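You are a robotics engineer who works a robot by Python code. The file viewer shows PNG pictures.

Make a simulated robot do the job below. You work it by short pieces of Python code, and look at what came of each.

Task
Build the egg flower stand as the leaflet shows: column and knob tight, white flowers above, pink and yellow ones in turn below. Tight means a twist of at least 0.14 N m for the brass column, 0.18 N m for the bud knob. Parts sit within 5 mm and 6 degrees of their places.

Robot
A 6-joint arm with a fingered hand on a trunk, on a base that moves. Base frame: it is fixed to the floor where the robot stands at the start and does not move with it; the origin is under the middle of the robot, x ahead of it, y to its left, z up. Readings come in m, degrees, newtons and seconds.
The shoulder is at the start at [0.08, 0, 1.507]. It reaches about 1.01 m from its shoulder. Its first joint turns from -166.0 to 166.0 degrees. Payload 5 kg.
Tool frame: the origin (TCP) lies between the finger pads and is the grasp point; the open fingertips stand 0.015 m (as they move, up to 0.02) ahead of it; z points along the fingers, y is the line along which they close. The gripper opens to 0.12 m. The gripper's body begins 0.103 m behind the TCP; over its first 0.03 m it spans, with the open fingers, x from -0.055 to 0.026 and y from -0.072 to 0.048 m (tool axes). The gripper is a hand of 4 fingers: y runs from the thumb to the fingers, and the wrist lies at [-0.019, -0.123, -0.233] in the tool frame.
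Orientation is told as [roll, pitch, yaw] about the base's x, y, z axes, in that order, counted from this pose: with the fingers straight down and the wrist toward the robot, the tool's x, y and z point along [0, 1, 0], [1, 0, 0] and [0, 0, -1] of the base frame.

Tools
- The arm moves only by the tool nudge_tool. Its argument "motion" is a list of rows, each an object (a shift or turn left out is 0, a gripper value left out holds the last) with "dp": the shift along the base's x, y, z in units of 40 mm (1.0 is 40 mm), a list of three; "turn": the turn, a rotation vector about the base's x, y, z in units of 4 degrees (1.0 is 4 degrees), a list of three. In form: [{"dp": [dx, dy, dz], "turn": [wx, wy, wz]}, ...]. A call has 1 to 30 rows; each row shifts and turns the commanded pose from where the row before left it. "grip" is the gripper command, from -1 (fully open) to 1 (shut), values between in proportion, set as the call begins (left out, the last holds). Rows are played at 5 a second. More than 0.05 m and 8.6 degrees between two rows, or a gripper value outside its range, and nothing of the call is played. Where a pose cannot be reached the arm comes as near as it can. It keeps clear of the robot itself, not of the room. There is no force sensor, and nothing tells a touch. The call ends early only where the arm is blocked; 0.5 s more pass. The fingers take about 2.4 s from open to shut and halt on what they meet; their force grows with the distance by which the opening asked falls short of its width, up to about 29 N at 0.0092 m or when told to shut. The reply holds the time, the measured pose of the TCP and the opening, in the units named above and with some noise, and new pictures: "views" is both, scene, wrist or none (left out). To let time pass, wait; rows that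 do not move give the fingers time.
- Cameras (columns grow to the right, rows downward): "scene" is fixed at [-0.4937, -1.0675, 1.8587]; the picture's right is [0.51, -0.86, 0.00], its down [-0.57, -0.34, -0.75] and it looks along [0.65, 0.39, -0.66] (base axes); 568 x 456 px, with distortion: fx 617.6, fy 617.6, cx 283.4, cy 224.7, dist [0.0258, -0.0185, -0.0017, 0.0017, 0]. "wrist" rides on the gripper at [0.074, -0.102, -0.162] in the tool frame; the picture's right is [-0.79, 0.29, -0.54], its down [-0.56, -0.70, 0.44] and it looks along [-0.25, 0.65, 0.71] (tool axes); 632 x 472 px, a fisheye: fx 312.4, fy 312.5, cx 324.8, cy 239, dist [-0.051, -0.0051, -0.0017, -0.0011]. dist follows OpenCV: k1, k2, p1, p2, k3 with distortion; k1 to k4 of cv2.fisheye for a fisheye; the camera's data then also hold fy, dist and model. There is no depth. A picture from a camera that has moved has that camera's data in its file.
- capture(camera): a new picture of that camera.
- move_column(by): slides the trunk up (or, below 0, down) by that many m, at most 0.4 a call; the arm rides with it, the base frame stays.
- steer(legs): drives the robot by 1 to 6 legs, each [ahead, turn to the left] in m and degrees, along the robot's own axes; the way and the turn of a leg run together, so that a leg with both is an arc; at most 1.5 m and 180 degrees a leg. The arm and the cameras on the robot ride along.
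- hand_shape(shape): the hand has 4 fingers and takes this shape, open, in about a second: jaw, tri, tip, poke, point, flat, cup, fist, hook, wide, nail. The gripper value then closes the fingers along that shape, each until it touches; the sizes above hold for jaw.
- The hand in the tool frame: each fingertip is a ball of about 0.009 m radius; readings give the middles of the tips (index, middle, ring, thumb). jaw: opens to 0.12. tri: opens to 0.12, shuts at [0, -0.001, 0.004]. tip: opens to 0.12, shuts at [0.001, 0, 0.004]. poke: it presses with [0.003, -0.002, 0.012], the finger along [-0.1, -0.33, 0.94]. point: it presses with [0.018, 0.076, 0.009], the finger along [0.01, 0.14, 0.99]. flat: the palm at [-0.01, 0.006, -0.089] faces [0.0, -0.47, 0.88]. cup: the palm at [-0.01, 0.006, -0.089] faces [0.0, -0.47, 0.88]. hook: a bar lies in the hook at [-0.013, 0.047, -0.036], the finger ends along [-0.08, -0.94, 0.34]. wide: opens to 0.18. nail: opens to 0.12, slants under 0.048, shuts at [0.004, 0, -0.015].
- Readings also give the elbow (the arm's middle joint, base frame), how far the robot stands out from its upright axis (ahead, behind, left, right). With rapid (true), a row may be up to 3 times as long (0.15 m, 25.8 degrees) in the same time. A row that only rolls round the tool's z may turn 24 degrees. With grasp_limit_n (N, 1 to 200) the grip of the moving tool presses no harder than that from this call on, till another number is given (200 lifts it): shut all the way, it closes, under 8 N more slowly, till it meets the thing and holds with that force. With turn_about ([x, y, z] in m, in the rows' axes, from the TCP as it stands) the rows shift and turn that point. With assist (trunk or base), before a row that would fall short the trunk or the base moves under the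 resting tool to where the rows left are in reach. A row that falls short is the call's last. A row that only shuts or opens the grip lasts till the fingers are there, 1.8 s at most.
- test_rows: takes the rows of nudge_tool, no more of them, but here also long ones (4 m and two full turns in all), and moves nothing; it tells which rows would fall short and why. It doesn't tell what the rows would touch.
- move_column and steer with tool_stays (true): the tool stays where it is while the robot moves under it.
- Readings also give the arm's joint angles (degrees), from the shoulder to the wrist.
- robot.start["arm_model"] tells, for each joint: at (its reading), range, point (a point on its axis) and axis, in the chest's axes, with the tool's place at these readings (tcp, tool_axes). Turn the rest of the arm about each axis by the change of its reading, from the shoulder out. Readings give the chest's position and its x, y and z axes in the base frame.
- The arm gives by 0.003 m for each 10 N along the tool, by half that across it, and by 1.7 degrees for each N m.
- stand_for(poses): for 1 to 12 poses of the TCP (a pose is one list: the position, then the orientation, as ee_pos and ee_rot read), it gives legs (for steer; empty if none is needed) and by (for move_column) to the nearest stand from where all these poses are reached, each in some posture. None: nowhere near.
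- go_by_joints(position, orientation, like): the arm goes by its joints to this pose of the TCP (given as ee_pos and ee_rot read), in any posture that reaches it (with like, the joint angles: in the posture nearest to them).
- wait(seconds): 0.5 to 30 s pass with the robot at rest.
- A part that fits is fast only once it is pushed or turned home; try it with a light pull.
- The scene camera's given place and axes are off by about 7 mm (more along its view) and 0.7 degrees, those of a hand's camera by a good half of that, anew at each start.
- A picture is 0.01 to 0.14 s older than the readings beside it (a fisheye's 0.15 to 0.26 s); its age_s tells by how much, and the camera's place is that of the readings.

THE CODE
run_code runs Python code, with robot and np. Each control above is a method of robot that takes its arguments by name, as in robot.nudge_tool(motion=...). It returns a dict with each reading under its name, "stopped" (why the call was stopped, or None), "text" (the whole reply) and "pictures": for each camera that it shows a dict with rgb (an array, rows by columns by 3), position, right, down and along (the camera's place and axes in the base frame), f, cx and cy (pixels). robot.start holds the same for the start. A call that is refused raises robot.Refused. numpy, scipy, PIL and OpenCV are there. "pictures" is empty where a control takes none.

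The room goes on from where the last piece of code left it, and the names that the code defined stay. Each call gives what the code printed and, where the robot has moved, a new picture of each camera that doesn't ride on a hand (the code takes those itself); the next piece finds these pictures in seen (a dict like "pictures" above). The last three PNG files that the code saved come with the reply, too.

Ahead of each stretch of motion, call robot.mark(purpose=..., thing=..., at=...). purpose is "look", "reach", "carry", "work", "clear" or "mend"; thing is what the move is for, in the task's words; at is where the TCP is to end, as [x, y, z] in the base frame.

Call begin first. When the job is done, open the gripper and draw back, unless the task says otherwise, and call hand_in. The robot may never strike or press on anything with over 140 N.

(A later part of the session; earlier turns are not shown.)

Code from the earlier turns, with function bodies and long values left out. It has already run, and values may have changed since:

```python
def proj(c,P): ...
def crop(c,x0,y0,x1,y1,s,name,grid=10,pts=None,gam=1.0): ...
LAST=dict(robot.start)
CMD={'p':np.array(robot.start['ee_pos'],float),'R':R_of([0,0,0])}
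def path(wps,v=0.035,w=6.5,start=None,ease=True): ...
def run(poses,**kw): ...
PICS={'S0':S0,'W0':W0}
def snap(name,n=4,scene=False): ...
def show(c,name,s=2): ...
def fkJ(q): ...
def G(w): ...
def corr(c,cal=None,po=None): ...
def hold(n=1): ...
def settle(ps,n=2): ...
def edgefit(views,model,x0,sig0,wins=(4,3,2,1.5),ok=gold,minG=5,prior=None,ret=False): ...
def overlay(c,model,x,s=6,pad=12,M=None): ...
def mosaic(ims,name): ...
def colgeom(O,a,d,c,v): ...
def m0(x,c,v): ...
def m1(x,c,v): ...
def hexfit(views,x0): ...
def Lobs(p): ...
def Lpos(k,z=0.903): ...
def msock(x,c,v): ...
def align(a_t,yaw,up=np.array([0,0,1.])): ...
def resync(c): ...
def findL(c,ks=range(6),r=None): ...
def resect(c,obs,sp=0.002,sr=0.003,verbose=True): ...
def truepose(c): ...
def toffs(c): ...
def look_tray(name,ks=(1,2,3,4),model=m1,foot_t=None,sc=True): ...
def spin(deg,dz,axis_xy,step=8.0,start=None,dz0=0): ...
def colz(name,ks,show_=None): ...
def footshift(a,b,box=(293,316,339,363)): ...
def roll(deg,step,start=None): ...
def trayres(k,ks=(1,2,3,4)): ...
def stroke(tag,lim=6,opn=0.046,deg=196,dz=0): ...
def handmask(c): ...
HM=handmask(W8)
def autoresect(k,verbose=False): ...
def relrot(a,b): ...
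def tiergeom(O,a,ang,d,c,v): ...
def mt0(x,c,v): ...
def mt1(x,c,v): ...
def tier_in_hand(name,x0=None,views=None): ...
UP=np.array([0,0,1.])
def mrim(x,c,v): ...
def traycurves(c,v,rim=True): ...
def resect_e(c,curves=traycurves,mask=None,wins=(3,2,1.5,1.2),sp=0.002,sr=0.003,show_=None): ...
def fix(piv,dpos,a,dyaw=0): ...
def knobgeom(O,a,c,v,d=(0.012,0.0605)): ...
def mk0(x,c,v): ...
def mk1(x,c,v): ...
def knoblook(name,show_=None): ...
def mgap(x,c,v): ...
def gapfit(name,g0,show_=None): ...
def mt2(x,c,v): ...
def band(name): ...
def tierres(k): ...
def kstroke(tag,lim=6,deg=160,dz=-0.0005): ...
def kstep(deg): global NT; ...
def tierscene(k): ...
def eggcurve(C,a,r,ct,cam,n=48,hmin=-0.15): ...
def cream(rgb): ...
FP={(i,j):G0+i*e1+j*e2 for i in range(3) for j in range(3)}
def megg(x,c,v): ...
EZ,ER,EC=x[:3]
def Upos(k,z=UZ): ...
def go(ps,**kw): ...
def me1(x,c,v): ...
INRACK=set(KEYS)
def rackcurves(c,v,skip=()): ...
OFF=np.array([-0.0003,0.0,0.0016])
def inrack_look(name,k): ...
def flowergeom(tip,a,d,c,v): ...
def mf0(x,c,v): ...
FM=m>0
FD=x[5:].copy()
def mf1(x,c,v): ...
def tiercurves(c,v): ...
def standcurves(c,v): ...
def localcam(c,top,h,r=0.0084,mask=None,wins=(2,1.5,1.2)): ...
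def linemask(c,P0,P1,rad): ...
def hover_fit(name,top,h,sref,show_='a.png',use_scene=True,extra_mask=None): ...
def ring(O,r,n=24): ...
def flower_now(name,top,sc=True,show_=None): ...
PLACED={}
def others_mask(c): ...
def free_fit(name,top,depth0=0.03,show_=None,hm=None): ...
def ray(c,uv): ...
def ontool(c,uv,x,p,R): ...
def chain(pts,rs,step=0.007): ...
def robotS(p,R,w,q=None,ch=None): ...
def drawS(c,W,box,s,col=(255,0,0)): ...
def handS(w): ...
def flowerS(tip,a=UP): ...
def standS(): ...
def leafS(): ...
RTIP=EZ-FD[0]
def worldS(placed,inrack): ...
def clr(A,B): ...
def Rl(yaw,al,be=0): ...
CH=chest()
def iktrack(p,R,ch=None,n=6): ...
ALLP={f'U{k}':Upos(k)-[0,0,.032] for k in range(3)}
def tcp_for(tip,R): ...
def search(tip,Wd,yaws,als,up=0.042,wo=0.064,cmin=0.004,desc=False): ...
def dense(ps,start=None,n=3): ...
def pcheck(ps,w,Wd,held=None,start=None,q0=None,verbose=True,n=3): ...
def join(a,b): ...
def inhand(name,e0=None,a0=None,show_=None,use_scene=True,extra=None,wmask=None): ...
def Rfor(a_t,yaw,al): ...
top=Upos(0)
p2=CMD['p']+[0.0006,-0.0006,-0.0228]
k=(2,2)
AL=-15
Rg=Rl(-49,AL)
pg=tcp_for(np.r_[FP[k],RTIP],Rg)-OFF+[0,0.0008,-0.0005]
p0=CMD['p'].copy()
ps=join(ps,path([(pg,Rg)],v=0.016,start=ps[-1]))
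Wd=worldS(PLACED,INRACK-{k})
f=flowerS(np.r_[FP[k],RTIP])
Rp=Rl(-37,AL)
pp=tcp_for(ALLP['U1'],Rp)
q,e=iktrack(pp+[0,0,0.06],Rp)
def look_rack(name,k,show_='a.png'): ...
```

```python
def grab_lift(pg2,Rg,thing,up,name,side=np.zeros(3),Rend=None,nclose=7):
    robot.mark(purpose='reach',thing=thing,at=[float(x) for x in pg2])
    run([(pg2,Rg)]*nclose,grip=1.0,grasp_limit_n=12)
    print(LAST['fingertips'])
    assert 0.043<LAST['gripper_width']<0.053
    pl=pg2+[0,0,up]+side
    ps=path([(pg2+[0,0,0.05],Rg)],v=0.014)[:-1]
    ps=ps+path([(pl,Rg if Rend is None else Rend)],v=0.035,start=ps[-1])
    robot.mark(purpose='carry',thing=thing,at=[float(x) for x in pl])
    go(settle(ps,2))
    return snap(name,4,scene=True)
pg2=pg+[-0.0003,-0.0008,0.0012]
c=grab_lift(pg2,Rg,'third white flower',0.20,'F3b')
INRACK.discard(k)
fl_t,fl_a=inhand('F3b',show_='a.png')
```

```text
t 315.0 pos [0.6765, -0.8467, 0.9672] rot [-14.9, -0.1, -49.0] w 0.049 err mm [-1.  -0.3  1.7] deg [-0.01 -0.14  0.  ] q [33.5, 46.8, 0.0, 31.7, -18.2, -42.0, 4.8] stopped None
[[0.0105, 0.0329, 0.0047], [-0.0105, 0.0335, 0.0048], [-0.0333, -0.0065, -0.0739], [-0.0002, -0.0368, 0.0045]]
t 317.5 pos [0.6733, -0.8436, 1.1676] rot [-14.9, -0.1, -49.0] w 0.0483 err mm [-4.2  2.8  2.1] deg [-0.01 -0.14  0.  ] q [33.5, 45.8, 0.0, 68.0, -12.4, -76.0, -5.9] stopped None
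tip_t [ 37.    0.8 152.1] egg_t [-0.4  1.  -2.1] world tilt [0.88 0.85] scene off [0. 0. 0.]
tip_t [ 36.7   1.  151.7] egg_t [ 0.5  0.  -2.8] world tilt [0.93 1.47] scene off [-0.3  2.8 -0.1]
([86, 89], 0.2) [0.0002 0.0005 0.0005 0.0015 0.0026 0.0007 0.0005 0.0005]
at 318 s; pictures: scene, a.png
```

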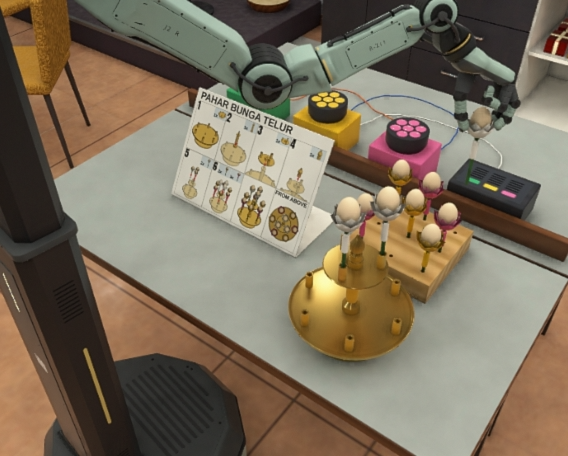

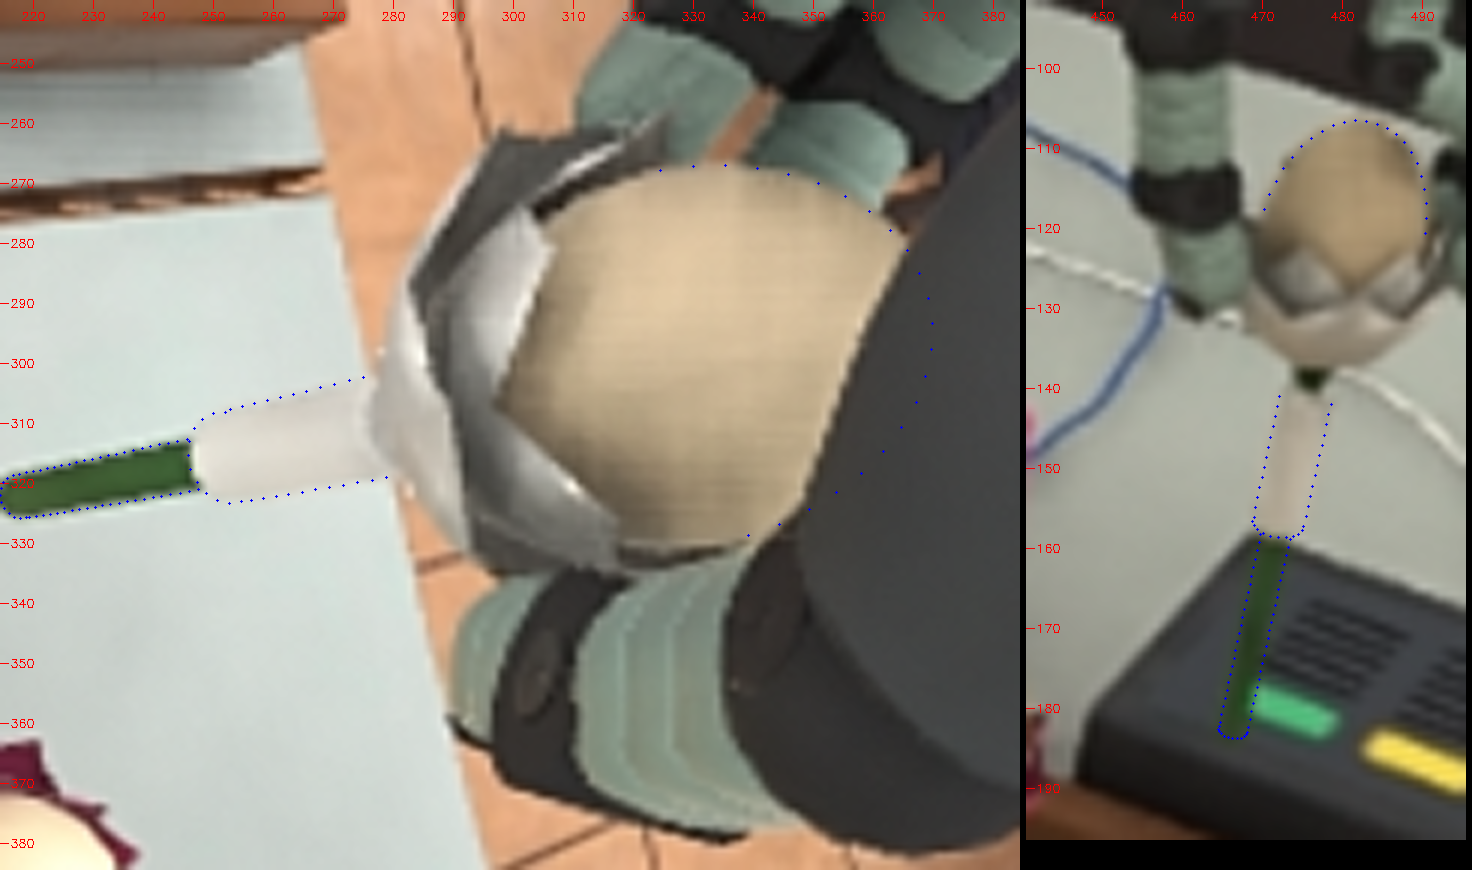

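```python
top=Upos(1); Rh=Rfor(fl_a,-37,AL); ph=top+[0,0,0.007]-Rh@fl_t-OFF; print(ph)
ps=path([(CMD['p']+[-0.03,0.02,0.022],Rfor(fl_a,-48,AL)),(ph+[0.10,-0.012,0.012],Rfor(fl_a,-39,AL)),(ph+[0.035,0.0,0.007],Rh),(ph,Rh)],v=0.032)
Wd=worldS(PLACED,INRACK)
pcheck(ps,0.049,Wd,held=(fl_t,fl_a))
robot.mark(purpose='carry',thing='third white flower',at=[float(x) for x in ph])
go(settle(ps,3))
snap('F3c',4,scene=True)
def closeup(name,top,tip,show_='b.png'):
    cw=corr(PICS[name]); cs=corr(PICS[name+'s']); uv=proj(cw,top).astype(int); us=proj(cs,top).astype(int)
    mosaic([crop(cw,uv[0]-20,uv[1]-20,uv[0]+25,uv[1]+18,18,None,grid=5,gam=0.6),crop(cs,us[0]-12,us[1]-25,us[0]+14,us[1]+18,18,None,grid=5,gam=0.6)],show_)
    dn=np.r_[tip[:2],top[2]]
    print('wrist: socket, tip, tip foot',proj(cw,[top,tip,dn]).round(2).tolist(),'\nscene:',proj(cs,[top,tip,dn]).round(2).tolist())
    for n,cc in (('wrist',cw),('scene',cs)): print(n,'px per mm x,y,z',(proj(cc,top+0.001*np.eye(3))-proj(cc,top)).round(2).tolist())
tip,a,p,R=flower_now('F3c',top,show_='a.png'); closeup('F3c',top,tip)
```

```text
[ 0.3524 -0.7024  1.194 ]
rows 13 margin 6.7 err 0.0 q end [  63.   15.    0.  130.   15. -108.  -36.]
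 hand: [165, 173, 181, 184, 167, 146, 127, 110, 95, 84, 62, 41, 32]
 flower: [58, 53, 49, 50, 50, 59, 77, 81, 82, 64, 40, (13, 'stand'), (4, 'stand')]
t 320.8 pos [0.348, -0.7012, 1.1955] rot [-13.2, 0.2, -37.1] w 0.0487 err mm [-4.4  1.2  1.5] deg [-0.1  -0.12 -0.11] q [63.4, 15.3, 0.0, 130.1, 16.0, -108.6, -35.8] stopped None
po [-0.6  0.4  1.9  1.4 -0.8  1.4] ([370], 0.27)
offs mm [-3.3 -0.1  0.3] [ 0.03 -0.22 -0.04] tip-socket mm [-2.4  0.   5.7] tilt [-0.2 -0. ]
wrist: socket, tip, tip foot [[215.29, 320.53], [217.84, 322.3], [215.55, 322.73]] 
scene: [[344.84, 236.06], [344.49, 234.62], [344.3, 236.75]]
wrist px per mm x,y,z [[-0.12, -0.92], [-0.82, 0.04], [0.39, -0.08]]
scene px per mm x,y,z [[0.23, -0.29], [-0.45, -0.17], [0.03, -0.37]]
at 321 s; pictures: scene, a.png, b.png
```

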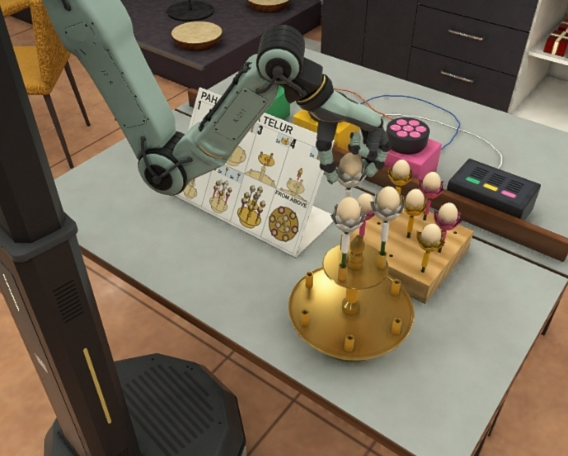

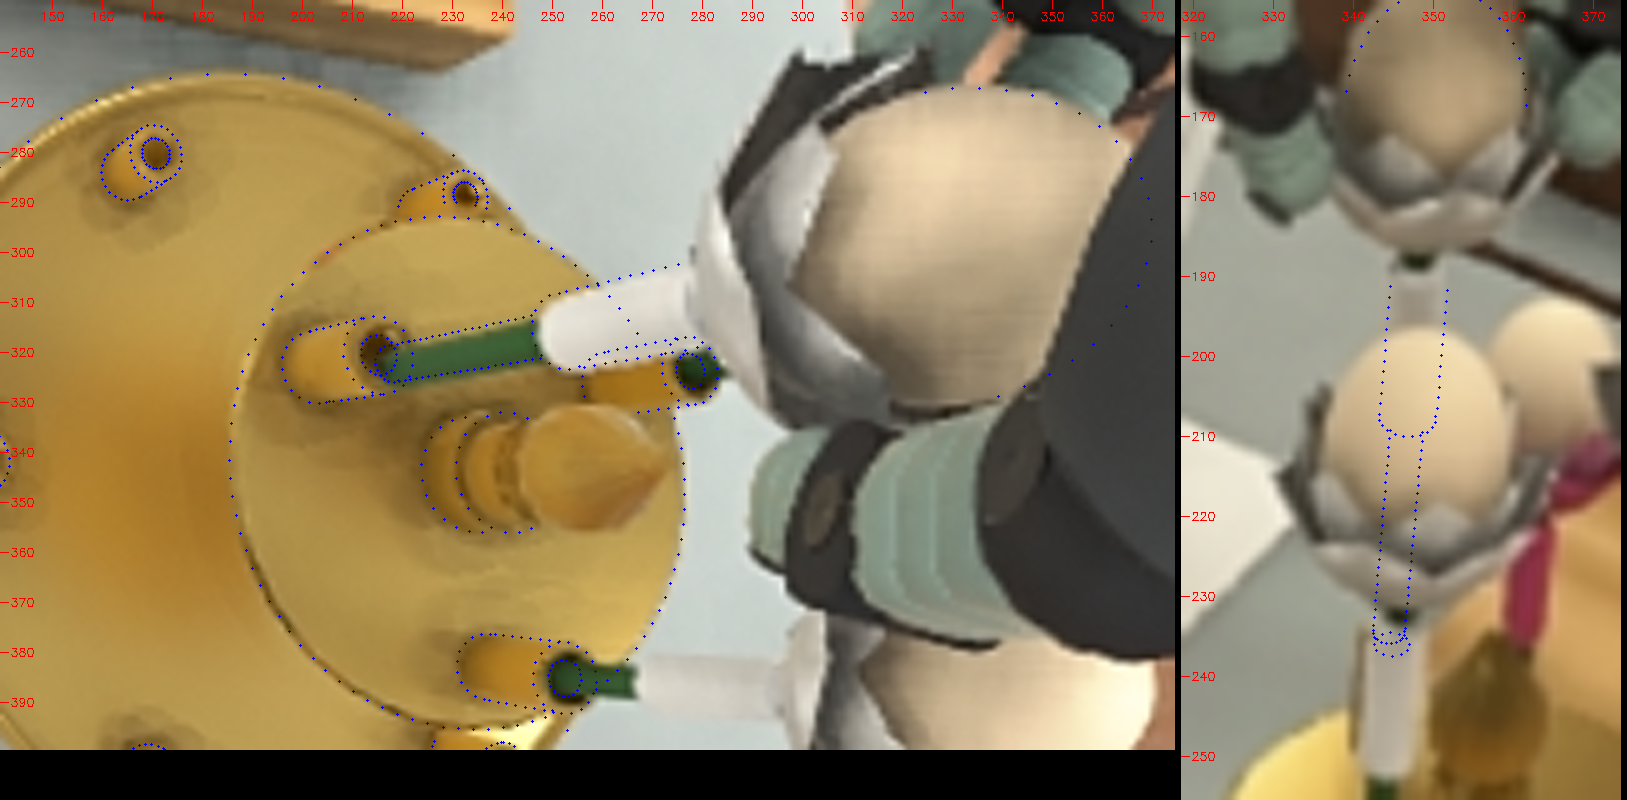

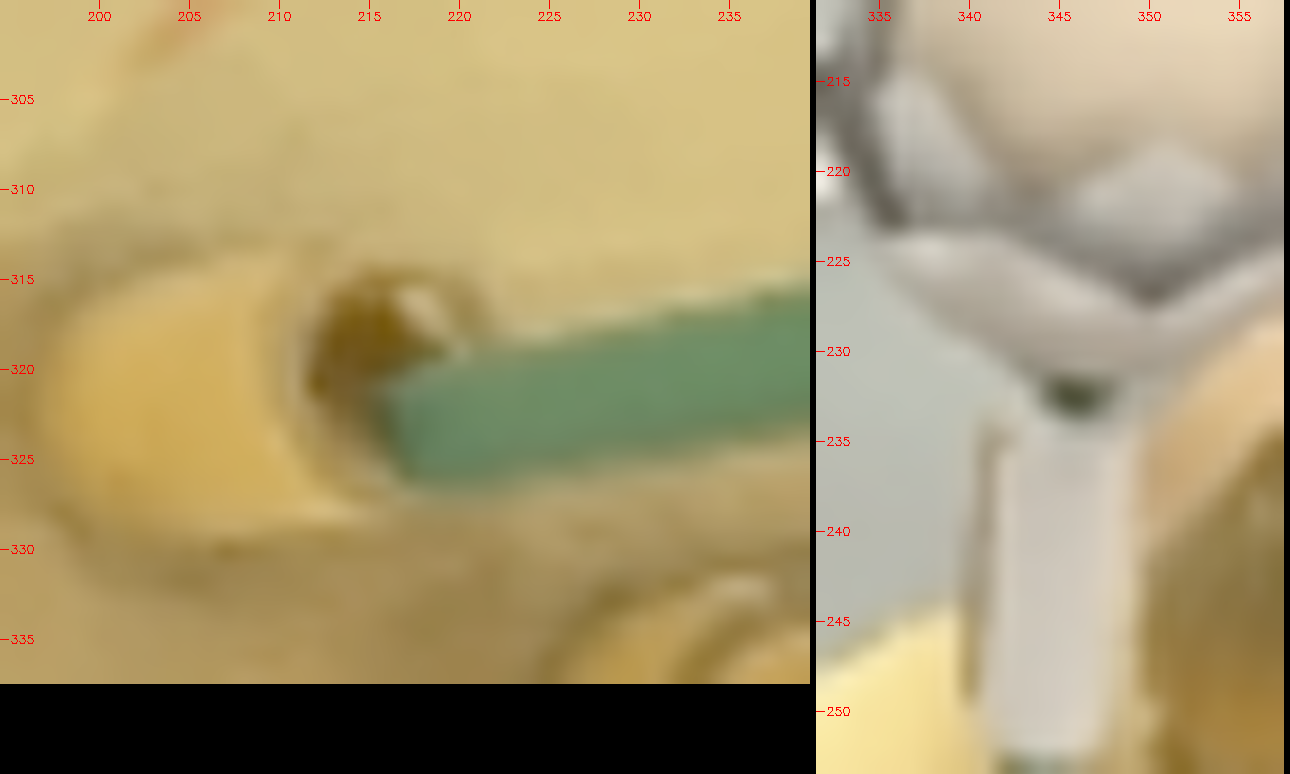

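```python
def refit(name,top,show_=None,skip=0.008):
    """refit the flower's sideways pose in the hand (wrist view), tip end left out; depth along the view kept by a prior"""
    c=PICS[name]; p,R=truepose(c); cw=corr(c); cw['mask']=FM
    a0=R@fl_a; t0=p+R@fl_t; e0=t0+a0*FD[0]
    def mod(x,cc,v):
        a=np.array([x[3],x[4],1.]); a/=np.linalg.norm(a); t=x[:3]-a*FD[0]
        P,T,vis=flowergeom(t,a,FD,cc,v)
        if v: vis&=((P-t)@a>skip)&(P[:,2]>top[2]+0.006)
        return P,T,vis
    x=edgefit([cw],mod,np.r_[e0,a0[:2]/a0[2]],np.array([.0008,.0008,.0008,.02,.02]),wins=(3,2,1.5),ok=None)
    a=np.array([x[3],x[4],1.]); a/=np.linalg.norm(a); t=x[:3]-a*FD[0]
    print('refit: egg shift',((x[:3]-e0)*1000).round(1),'tip shift',((t-t0)*1000).round(1),'tip-socket',((t-top)*1000).round(1),'tilt',np.degrees(a[:2]).round(1),edgefit.info)
    return t,a
t,a=refit('F3c',top)
t_,a_=refit('F3b',top-[0,0,0.5])
top0=Upos(0); sv=(fl_t,fl_a)
```

```text
refit: egg shift [ 0.2 -0.1  0.3] tip shift [-1.4 -2.   0.3] tip-socket [-3.8 -2.   6. ] tilt [0.4 0.7] ([69], 0.17)
refit: egg shift [ 0.  -0.1  0. ] tip shift [-0.1 -0.6  0.1] tip-socket [ 320.8 -146.6  479.5] tilt [1.  1.7] ([69], 0.17)
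at 321 s; pictures: none, as the robot has not moved
```

```python
mosaic([crop(PICS[n],205,300,265,335,14,None,grid=5) for n in ('F3b','F3c')],'a.png')
for n in ('F3b','F3c'):
    im=PICS[n]['rgb'].astype(float); g=im[...,1]-im[...,0]
    print(n); print(np.arange(211,224)); 
    for v in range(317,329): print(v,g[v,211:224].round(0))
    print('sleeve',im[317,242:254,2].round(0))
```

```text
F3b
[211 212 213 214 215 216 217 218 219 220 221 222 223]
317 [ 8.  8.  8.  7.  8.  8.  9.  8.  9. 11. 13. 14. 15.]
318 [ 8.  8.  8.  8.  9. 10. 11. 12. 13. 14. 16. 18. 19.]
319 [ 8.  8.  9. 10. 12. 14. 16. 17. 17. 18. 20. 21. 22.]
320 [ 8.  7.  9. 12. 16. 18. 21. 22. 22. 23. 23. 24. 25.]
321 [ 7.  8.  9. 14. 19. 23. 25. 25. 25. 25. 25. 25. 26.]
322 [ 7.  7. 10. 15. 21. 24. 26. 27. 27. 25. 26. 26. 26.]
323 [ 7.  8. 10. 15. 20. 24. 25. 25. 25. 25. 25. 24. 24.]
324 [ 7.  8.  9. 12. 17. 20. 22. 22. 23. 22. 22. 20. 20.]
325 [ 7.  7.  8. 10. 13. 15. 16. 18. 18. 17. 17. 16. 15.]
326 [ 8.  7.  7.  7.  9. 10. 11. 12. 12. 12. 11. 11.  9.]
327 [8. 7. 7. 7. 7. 7. 8. 9. 9. 9. 8. 8. 7.]
328 [8. 6. 7. 6. 7. 7. 7. 8. 8. 8. 7. 7. 7.]
sleeve [ 52.  54.  51.  48.  67. 202. 218. 216. 214. 212. 209. 209.]
F3c
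[211 212 213 214 215 216 217 218 219 220 221 222 223]
317 [-32. -31. -29. -28. -28. -28. -27. -26. -24. -23. -22. -23. -24.]
318 [-30. -27. -26. -26. -25. -25. -24. -21. -19. -16. -14. -14. -13.]
319 [-27. -25. -24. -24. -23. -21. -16. -10.  -5.  -3.   1.   3.   5.]
320 [-27. -24. -23. -22. -19. -12.  -4.   5.  10.  14.  16.  18.  21.]
321 [-29. -25. -22. -20. -12.  -2.  10.  17.  23.  24.  26.  27.  28.]
322 [-30. -27. -23. -19.  -9.   4.  17.  24.  27.  28.  30.  29.  29.]
323 [-33. -28. -26. -19.  -9.   5.  18.  25.  28.  29.  30.  30.  29.]
324 [-35. -30. -28. -23. -13.   1.  16.  25.  27.  28.  29.  28.  26.]
325 [-38. -33. -30. -26. -18.  -5.  11.  21.  24.  25.  25.  23.  20.]
326 [-41. -37. -33. -28. -22. -11.   2.  11.  14.  15.  14.  11.   8.]
327 [-42. -39. -35. -30. -27. -21. -12.  -5.  -3.  -3.  -3.  -5.  -9.]
328 [-39. -37. -34. -32. -29. -26. -22. -19. -18. -18. -19. -21. -21.]
sleeve [ 52.  53.  51.  51.  58. 121. 193. 219. 214. 211. 211. 209.]
at 321 s; pictures: a.png
```

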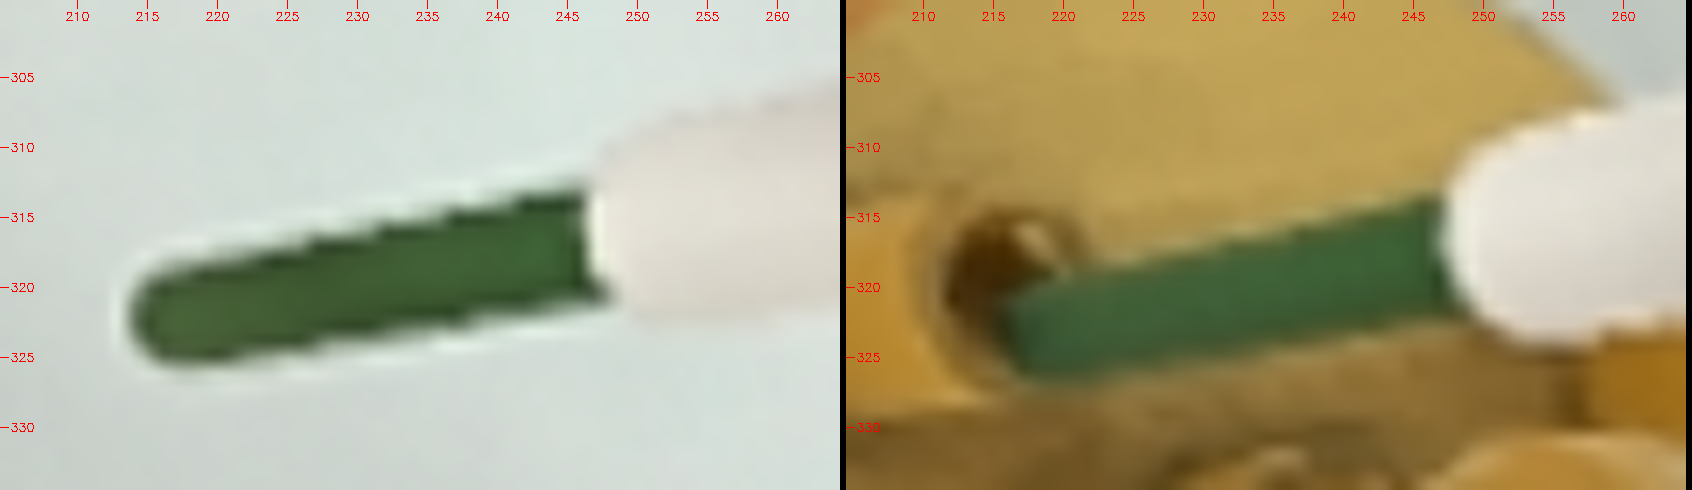

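```python
t=top+[-0.0036,-0.0016,0.0059]
fl_t,fl_a=R.T@(t-p),R.T@a
p1,R1=fix(t,np.array([0.0036,0.0016,-0.002]),a); p2=p1+[0,0,-0.013]
ps=[(p1,R1),(p1-[0,0,0.001],R1)]+path([(p2,R1)],v=0.005,start=(p1-[0,0,0.001],R1),ease=False)
robot.mark(purpose='carry',thing='third white flower',at=[float(x) for x in p2-[0,0,0.022]])
go(settle(ps,2))
snap('F3d',4,scene=True)
tip,a,p,R=flower_now('F3d',top,show_='a.png'); t,a=refit('F3d',top)
```

```text
t 322.3 pos [0.3531, -0.7026, 1.181] rot [-12.4, 0.5, -37.1] w 0.0487 err mm [-1.9  0.   2. ] deg [ 0.04  0.   -0.11] q [62.9, 14.1, 0.0, 128.5, 15.8, -106.4, -35.9] stopped None
po [ 0.1  0.1  0.4  0.9 -0.1  1.2] ([373], 0.28)
offs mm [-1.7 -0.5  0.7] [ 0.07 -0.01 -0.05] tip-socket mm [ 1.  -0.3 -8.7] tilt [ 0.2 -0. ]
refit: egg shift [-0.5 -0.1  1.1] tip shift [-0.6 -0.3  1.1] tip-socket [ 0.4 -0.6 -7.6] tilt [0.2 0. ] ([64], 0.19)
at 322 s; pictures: scene, a.png
```

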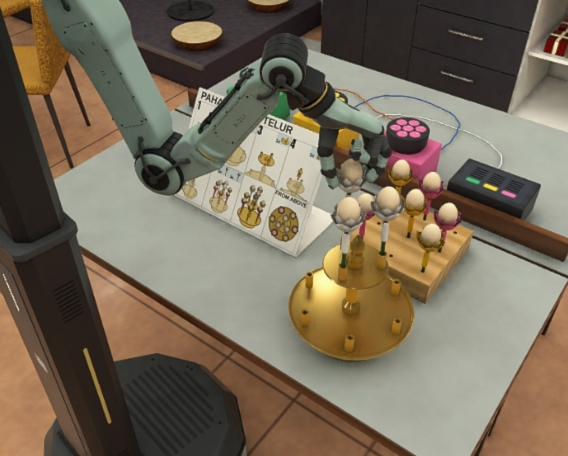

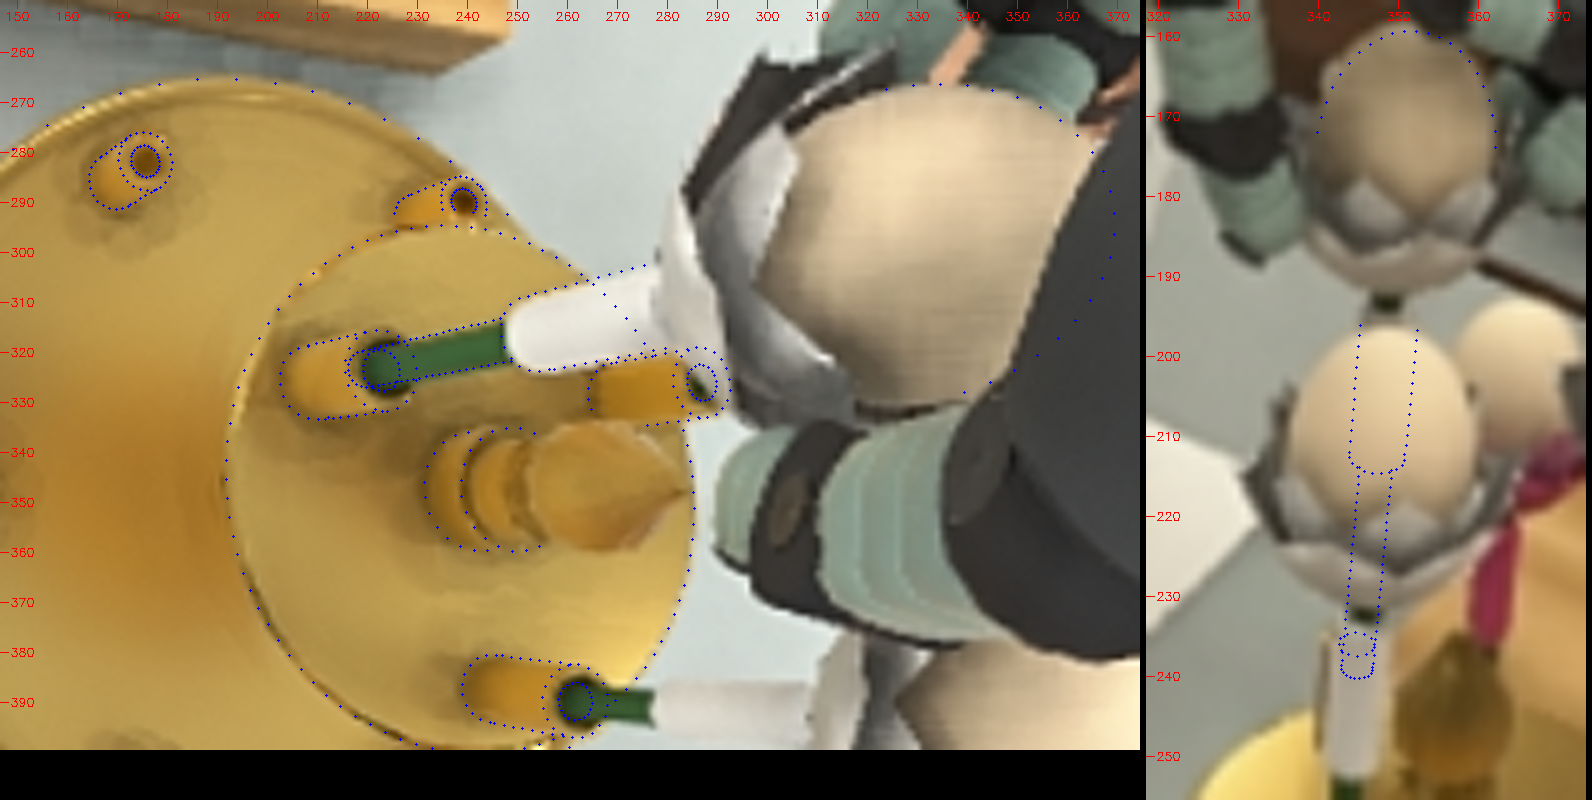

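```python
p2=CMD['p']+[-0.0004,0.0003,-0.0243]
robot.mark(purpose='carry',thing='third white flower',at=[float(x) for x in p2])
go(settle(path([(p2,CMD['R'])],v=0.007),1))
robot.mark(purpose='clear',thing='third white flower',at=[float(x) for x in p2])
run(hold(3),grip=G(0.067))
snap('F3f',4,scene=True)
free_fit('F3f',top,0.032,'a.png')
```

```text
t 323.7 pos [0.3532, -0.7044, 1.1557] rot [-12.4, 0.5, -37.1] w 0.0486 err mm [-1.4 -2.1  1. ] deg [ 0.04  0.   -0.11] q [62.9, 11.6, 0.0, 126.6, 15.5, -102.2, -37.1] stopped None
t 325.5 pos [0.3531, -0.7043, 1.1557] rot [-12.4, 0.5, -37.1] w 0.0674 err mm [-1.5 -2.   1. ] deg [ 0.04  0.   -0.11] q [63.0, 11.6, 0.0, 126.6, 15.5, -102.2, -37.1] stopped None
po [ 0.5  0.6  0.3 -0.6 -0.4 -0.7] ([350], 0.24)
depth mm 31.0 tilt [ 0.3 -0. ] sd [0.0008 0.0016 0.0087] ([37], 0.21)
at 326 s; pictures: scene, a.png
```

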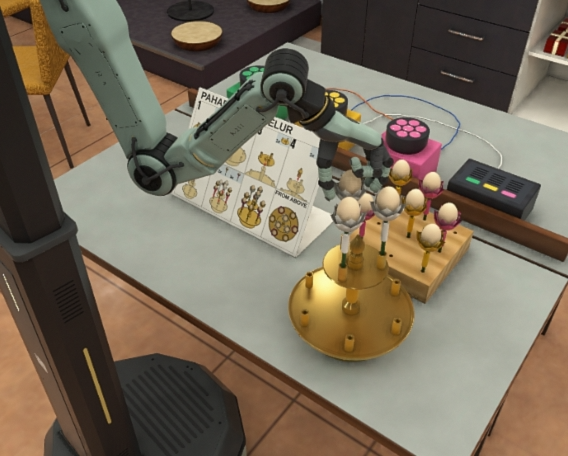

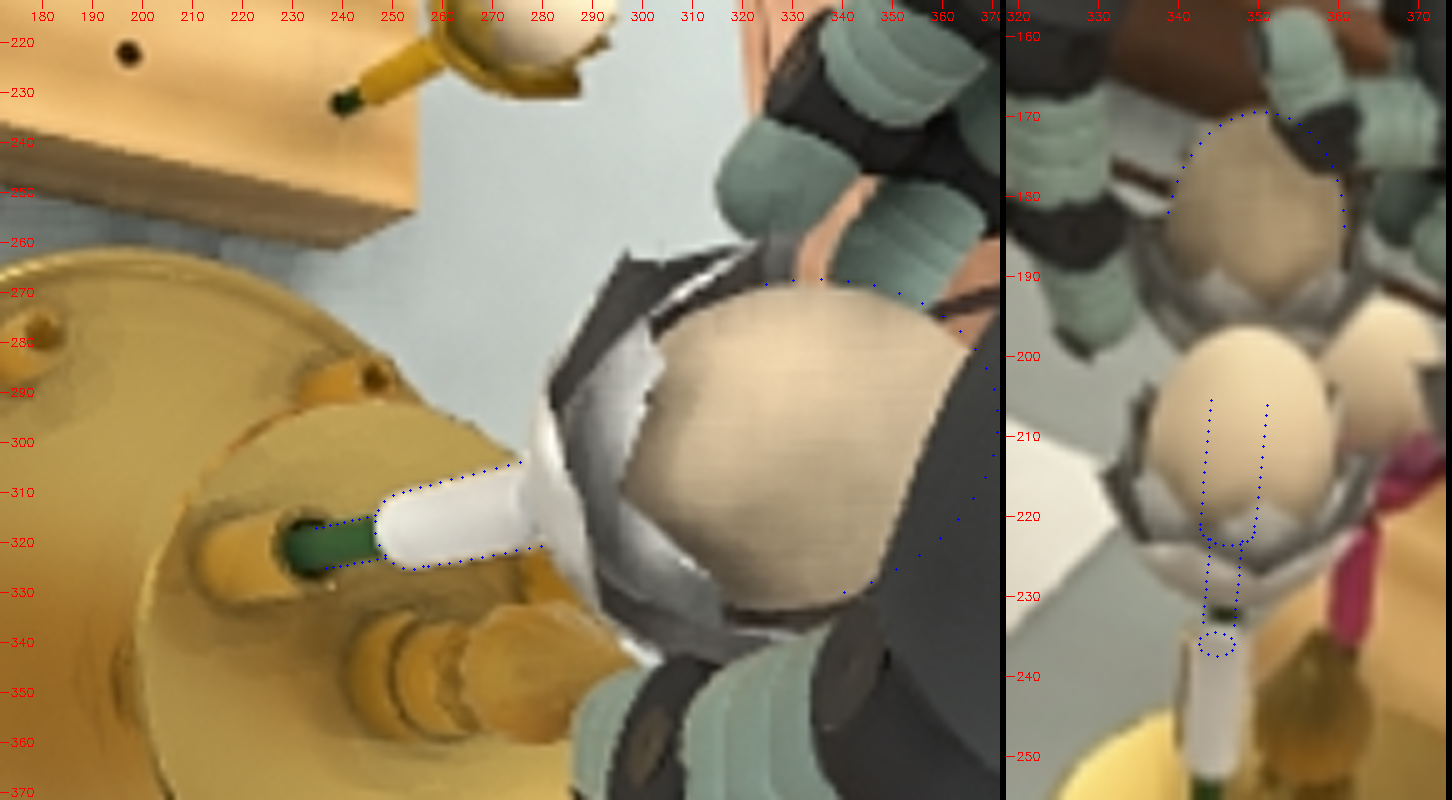

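```python
PLACED['U1']=Upos(1)-[0,0,0.032]
order=[((0,2),'L4',11),((0,0),'L3',11),((1,1),'L2',11),((2,1),'L1',-20),((1,2),'L5',-20),((2,0),'L0',-20)]
rk=set(INRACK); pl=dict(PLACED)
for k,nm,al in order:
    rk=rk-{k}; Wd=worldS(pl,rk)
    print(k,nm,'rack'); search(np.r_[FP[k],RTIP],Wd,range(-130,30,10),(al,) if nm!='L1' else (-20,15),up=0.11,wo=0.068)
    print('  socket'); search(ALLP[nm],Wd,range(-170,40,10),(al,) if nm!='L1' else (-25,-20,15,20),wo=0.067)
    pl[nm]=ALLP[nm]
```

```text
(0, 2) L4 rack
   al 11 [(-130, 26, 24), (-120, 31, 28), (-110, 38, 32), (-100, 29, 35), (-90, 8, 37)]
  socket
   al 11 [(-70, 9, 33), (-40, 5, 24), (-30, 19, 20), (-20, 33, 17), (-10, 32, 14), (0, 25, 12)]
(0, 0) L3 rack
   al 11 [(-130, 45, 9), (-120, 49, 14), (-110, 49, 19), (-100, 41, 23), (-90, 32, 27), (-80, 25, 29), (-70, 21, 30), (-60, 19, 30), (-50, 19, 28)]
  socket
   al 11 [(-100, 4, 32), (-90, 13, 31), (-80, 22, 28), (-70, 22, 25), (-60, 15, 22), (-50, 12, 18), (-40, 11, 14), (-30, 10, 10), (-20, 8, 6), (-10, 11, 3)]
(1, 1) L2 rack
   al 11 [(-50, 4, 36)]
  socket
   al 11 [(-160, 5, 6), (-150, 19, 12), (-140, 30, 18), (-130, 22, 19), (-120, 15, 18), (-110, 12, 17), (-100, 10, 18)]
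(2, 1) L1 rack
   al -20 [(-60, 4, 39), (-50, 12, 42), (-40, 20, 44), (-30, 29, 46), (-20, 37, 46), (-10, 46, 45), (0, 39, 43), (10, 30, 40), (20, 20, 36)]
   al 15 [(-130, 4, 25), (-70, 6, 44), (-60, 13, 44), (-50, 20, 44), (-40, 28, 42), (-30, 36, 35)]
  socket
   al -25 [(-30, 6, 14), (-20, 10, 15), (-10, 15, 17), (0, 20, 20), (10, 22, 14), (20, 17, 7)]
   al -20 [(-20, 4, 17), (-10, 9, 19), (0, 14, 15), (10, 19, 9), (20, 16, 4)]
   al 15 [(-150, 10, 7), (-140, 8, 13), (-130, 9, 17), (-120, 14, 15), (-110, 8, 14)]
   al 20 [(-160, 12, 5), (-150, 10, 11), (-140, 7, 18), (-130, 8, 15), (-120, 12, 14), (-110, 12, 13), (-100, 6, 14)]
(1, 2) L5 rack
   al -20 [(-80, 83, 34), (-70, 81, 39), (-60, 87, 42), (-50, 88, 44), (-40, 70, 46), (-30, 51, 46), (-20, 33, 45), (-10, 16, 43)]
  socket
   al -20 [(-130, 8, 8), (-120, 13, 12), (-110, 19, 17), (-100, 20, 21), (-90, 19, 26), (-80, 19, 30), (-70, 13, 33)]
(2, 0) L0 rack
   al -20 [(-90, 67, 20), (-80, 63, 24), (-70, 62, 28), (-60, 62, 32), (-50, 60, 35), (-40, 54, 38), (-30, 39, 40), (-20, 18, 41), (-10, 8, 41), (0, 11, 39), (10, 30, 36), (20, 54, 33)]
  socket
   al -20 [(-110, 7, 7), (-100, 10, 12), (-90, 12, 17), (-80, 13, 22), (-70, 18, 26), (-60, 19, 30), (-50, 18, 28), (-40, 14, 28), (-30, 8, 28)]
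at 326 s; pictures: none, as the robot has not moved
```

```python
Wd=worldS(PLACED,INRACK-{(0,2)})
search(ALLP['L4'],Wd,range(-165,-105,5),(-35,-30,-25,-20),wo=0.067,desc=True)
search(np.r_[FP[(0,2)],RTIP],Wd,range(-130,30,10),(-30,-25),up=0.07,wo=0.068,desc=True);
```

```text
al -35 [(-135, 15, 11, 'thumb', 'stand'), (-130, 12, 12, 'thumb', 'stand'), (-125, 9, 14, 'thumb', 'stand'), (-120, 6, 16, 'thumb', 'stand')]
   al -30 [(-145, 21, 9, 'thumb', 'stand'), (-140, 18, 9, 'thumb', 'stand'), (-135, 15, 11, 'thumb', 'stand'), (-130, 11, 12, 'thumb', 'stand'), (-125, 8, 14, 'thumb', 'stand')]
   al -25 [(-155, 22, 6, 'ring', 'U0'), (-150, 19, 7, 'palm', 'U0'), (-145, 15, 8, 'palm', 'U0'), (-140, 11, 9, 'palm', 'U0'), (-135, 7, 11, 'palm', 'U0')]
   al -20 [(-165, 16, 4, 'palm', 'U0'), (-160, 14, 4, 'palm', 'U0'), (-155, 11, 5, 'palm', 'U0'), (-150, 7, 7, 'palm', 'U0'), (-145, 4, 8, 'palm', 'U0')]
   al -30 [(-90, 33, 31, 'thumb', '(1, 1)'), (-80, 26, 36, 'fing', '(1, 2)'), (-70, 15, 40, 'fing', '(1, 2)'), (-60, 5, 45, 'fing', '(1, 2)')]
   al -25 [(-100, 31, 28, 'thumb', '(1, 1)'), (-90, 37, 32, 'thumb', '(1, 1)'), (-80, 28, 36, 'fing', '(1, 2)'), (-70, 18, 40, 'fing', '(1, 2)'), (-60, 7, 44, 'fing', '(1, 2)')]
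at 326 s; pictures: none, as the robot has not moved
```

```python
k=(0,2); AL=-27; Rg=Rl(-90,AL); pg=tcp_for(np.r_[FP[k],RTIP],Rg)-OFF+[0.0005,0,0]; print(pg)
p0=CMD['p'].copy(); R0=CMD['R'].copy()
zt=Rg[:,2]; pre=pg-0.055*(zt*0.5+np.array([0,0,-0.5]))
ps=path([(p0+[0.004,0.004,0.035],R0),(p0+[0.028,0.012,0.06],Rl(-39,-15)),(np.array([0.47,-0.745,1.18]),Rl(-62,-21)),(pre+[0,0,0.045],Rl(-86,AL)),(pre,Rg)],v=0.04)
ps=join(ps,path([(pg,Rg)],v=0.016,start=ps[-1]))
Wd=worldS(PLACED,INRACK-{k})
q=pcheck(ps,0.068,Wd)
f=flowerS(np.r_[FP[k],RTIP]); print([round(clr(robotS(p+OFF,R,0.068),(f,np.array(['f']*len(f))))[0]*1000) for p,R in ps[-6:]])
ht=(Rg.T@(np.r_[FP[k],RTIP]-pg-OFF),Rg.T@UP)
pl_=pg+[0,0,0.115]
ps2=path([(pl_,Rg)],start=(pg,Rg)); q=pcheck(ps2,0.049,Wd,held=ht,start=(pg,Rg),q0=q)
top=Lpos(4); Rh=Rl(-147,AL); ph=top+[0,0,0.007]-Rh@ht[0]-OFF; print(ph)
ps3=path([(np.array([0.43,-0.875,1.082]),Rl(-118,AL)),(ph+[0.02,-0.025,0.008],Rl(-143,AL)),(ph,Rh)],v=0.03,start=ps2[-1]); q=pcheck(ps3,0.049,Wd,held=ht,start=ps2[-1],q0=q)
pe=ph-[0,0,0.039]; ps4=path([(pe,Rh)],v=0.01,start=ps3[-1]); q=pcheck(ps4,0.067,Wd,start=ps3[-1],q0=q)
print(fkJ(q)[3]@CH[1].T+CH[0])
```

```text
[ 0.517  -0.8279  0.9645]
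rows 16 margin 5.0 err 0.0 q end [ 34.  39.   0.  44. -44. -73.  42.]
 hand: [(3, 'thumb', 'U1'), (11, 'thumb', 'U1'), 24, 28, 33, 45, 63, 87, 106, 78, 53, 40, 36, 35, 36, 35]
[41, 25, 14, 8, 5, 4]
rows 5 margin 27.4 err 0.0 q end [ 34.  38.   0.  66. -42. -88.  28.]
 hand: [34, 37, 48, 66, 82]
 flower: [(20, '(1, 2)'), 23, 35, 44, 47]
[ 0.3145 -0.8486  1.0637]
rows 11 margin 9.5 err 0.0 q end [  51.   49.    0.   42.  -43. -106.   65.]
 hand: [92, 105, 98, 87, 74, 60, 48, 40, 39, 32, 24]
 flower: [49, 60, 79, 75, 71, 68, 59, 51, 34, (14, 'stand'), (7, 'stand')]
rows 5 margin 9.7 err 0.0 q end [ 51.  51.   0.  30. -41. -99.  71.]
 hand: [24, 25, 24, 23, 21]
[[ 0.198  -0.2383  1.6569]
 [ 0.1979 -0.2383  1.5519]
 [ 0.334  -0.5522  1.3278]
 [ 0.3747 -0.646   1.274 ]
 [ 0.4658 -0.8558  1.2411]
 [ 0.4166 -0.8575  1.1913]]
at 326 s; pictures: none, as the robot has not moved
```

```python
robot.mark(purpose='reach',thing='first yellow flower',at=[float(x) for x in pg])
go(settle(ps,2))
_cream=cream
def cream(A): return (A[...,0]>110)&(A[...,0]>A[...,2]+12)&(A[...,2]>0.55*A[...,0])&(A[...,1]>0.75*A[...,0])
x,p,R=look_rack('F4a',k)
```

```text
t 329.3 pos [0.5152, -0.8271, 0.9652] rot [-27.3, 0.1, -89.9] w 0.0675 err mm [-1.8  0.8  0.7] deg [0.1 0.3 0.1] q [33.7, 38.7, 0.0, 44.6, -44.6, -72.8, 41.5] stopped None
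po [-0.3 -0.1  0.4  2.9 -1.6 -2. ] ([50], 0.2)
[ 0.5162 -0.8278  0.9636] (array([-0.0007,  0.0001, -0.0009]), array([0.1267, 0.1599, 0.352 ]))
  egg [ 0.5144 -0.8279  0.9696] in tool mm [-4.4  0.1 -4.4] ([0], 0.0)
  tips radial [0.0435 0.0437 0.0439] above equator [-0.0153 -0.0064 -0.0094]
at 329 s; pictures: scene, a.png
```

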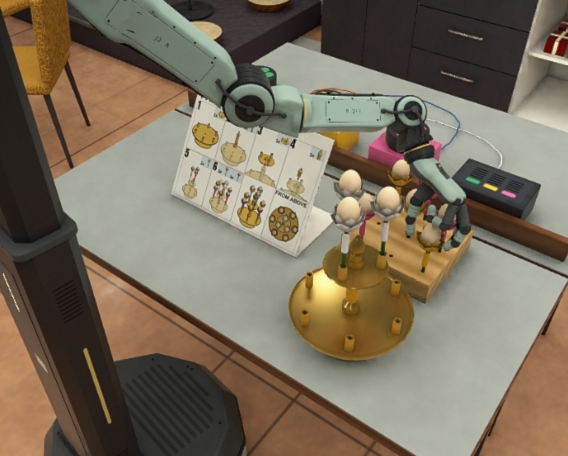

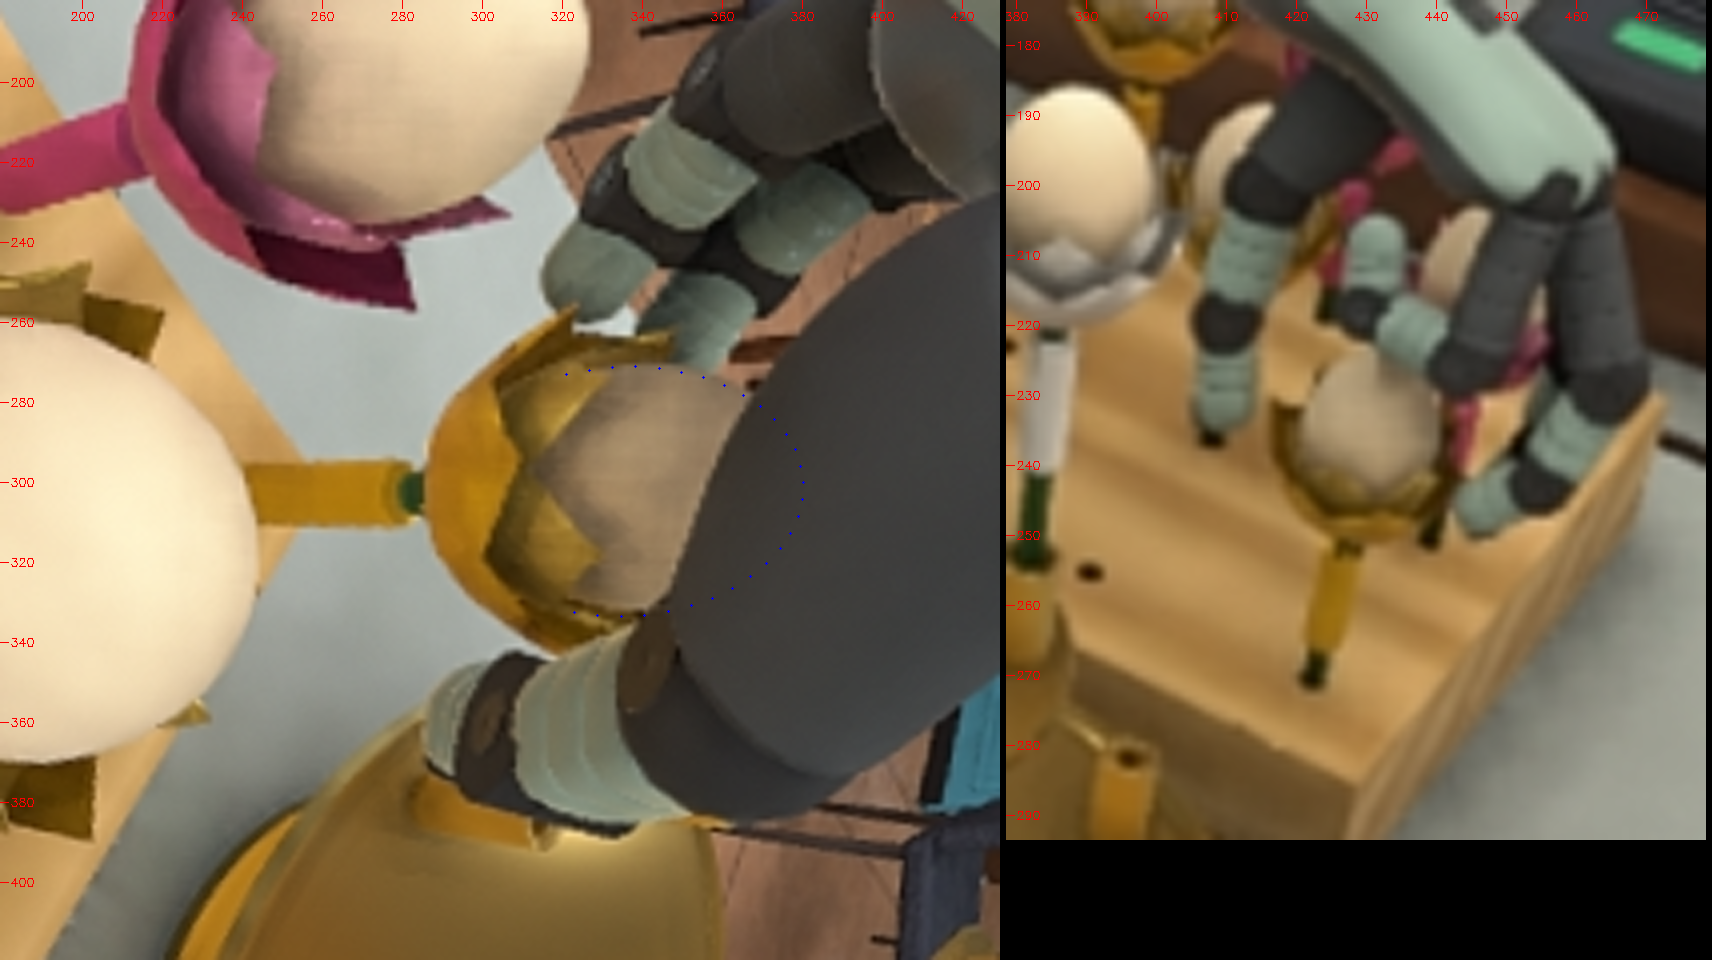

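```python
pg2=pg+[0.0002,-0.0002,0.003]
c=grab_lift(pg2,Rg,'first yellow flower',0.112,'F4b')
INRACK.discard(k)
fl_t,fl_a=inhand('F4b',e0=np.array([-0.001,0,-0.002]),show_='a.png')
show(c,'b.png',2)
```

```text
t 331.2 pos [0.5145, -0.8274, 0.9678] rot [-27.2, 0.1, -89.9] w 0.0506 err mm [-2.7  0.7  0.3] deg [0.1 0.2 0.1] q [33.7, 38.6, 0.0, 45.3, -44.5, -73.2, 41.0] stopped None
[[0.0103, 0.0299, 0.005], [-0.0104, 0.0347, 0.0039], [-0.0326, -0.0086, -0.0721], [0.0003, -0.038, 0.003]]
t 333.0 pos [0.5149, -0.8276, 1.082] rot [-27.2, 0.2, -89.9] w 0.0504 err mm [-2.3  0.5  2.5] deg [0.2 0.2 0.1] q [33.7, 37.4, 0.0, 66.8, -42.1, -88.1, 26.9] stopped None
tip_t [ 67.3  -1.3 141.3] egg_t [-5.8  0.   0.4] world tilt [-0.29 -0.62] scene off [0. 0. 0.]
tip_t [ 67.1  -1.4 140.6] egg_t [-5.1 -0.7 -0.7] world tilt [ 0.05 -0.41] scene off [0.2 0.9 0.6]
([89, 101], 0.19) [0.0005 0.0004 0.0005 0.0033 0.0021 0.0006 0.0003 0.0008]
at 333 s; pictures: scene, a.png, b.png
```

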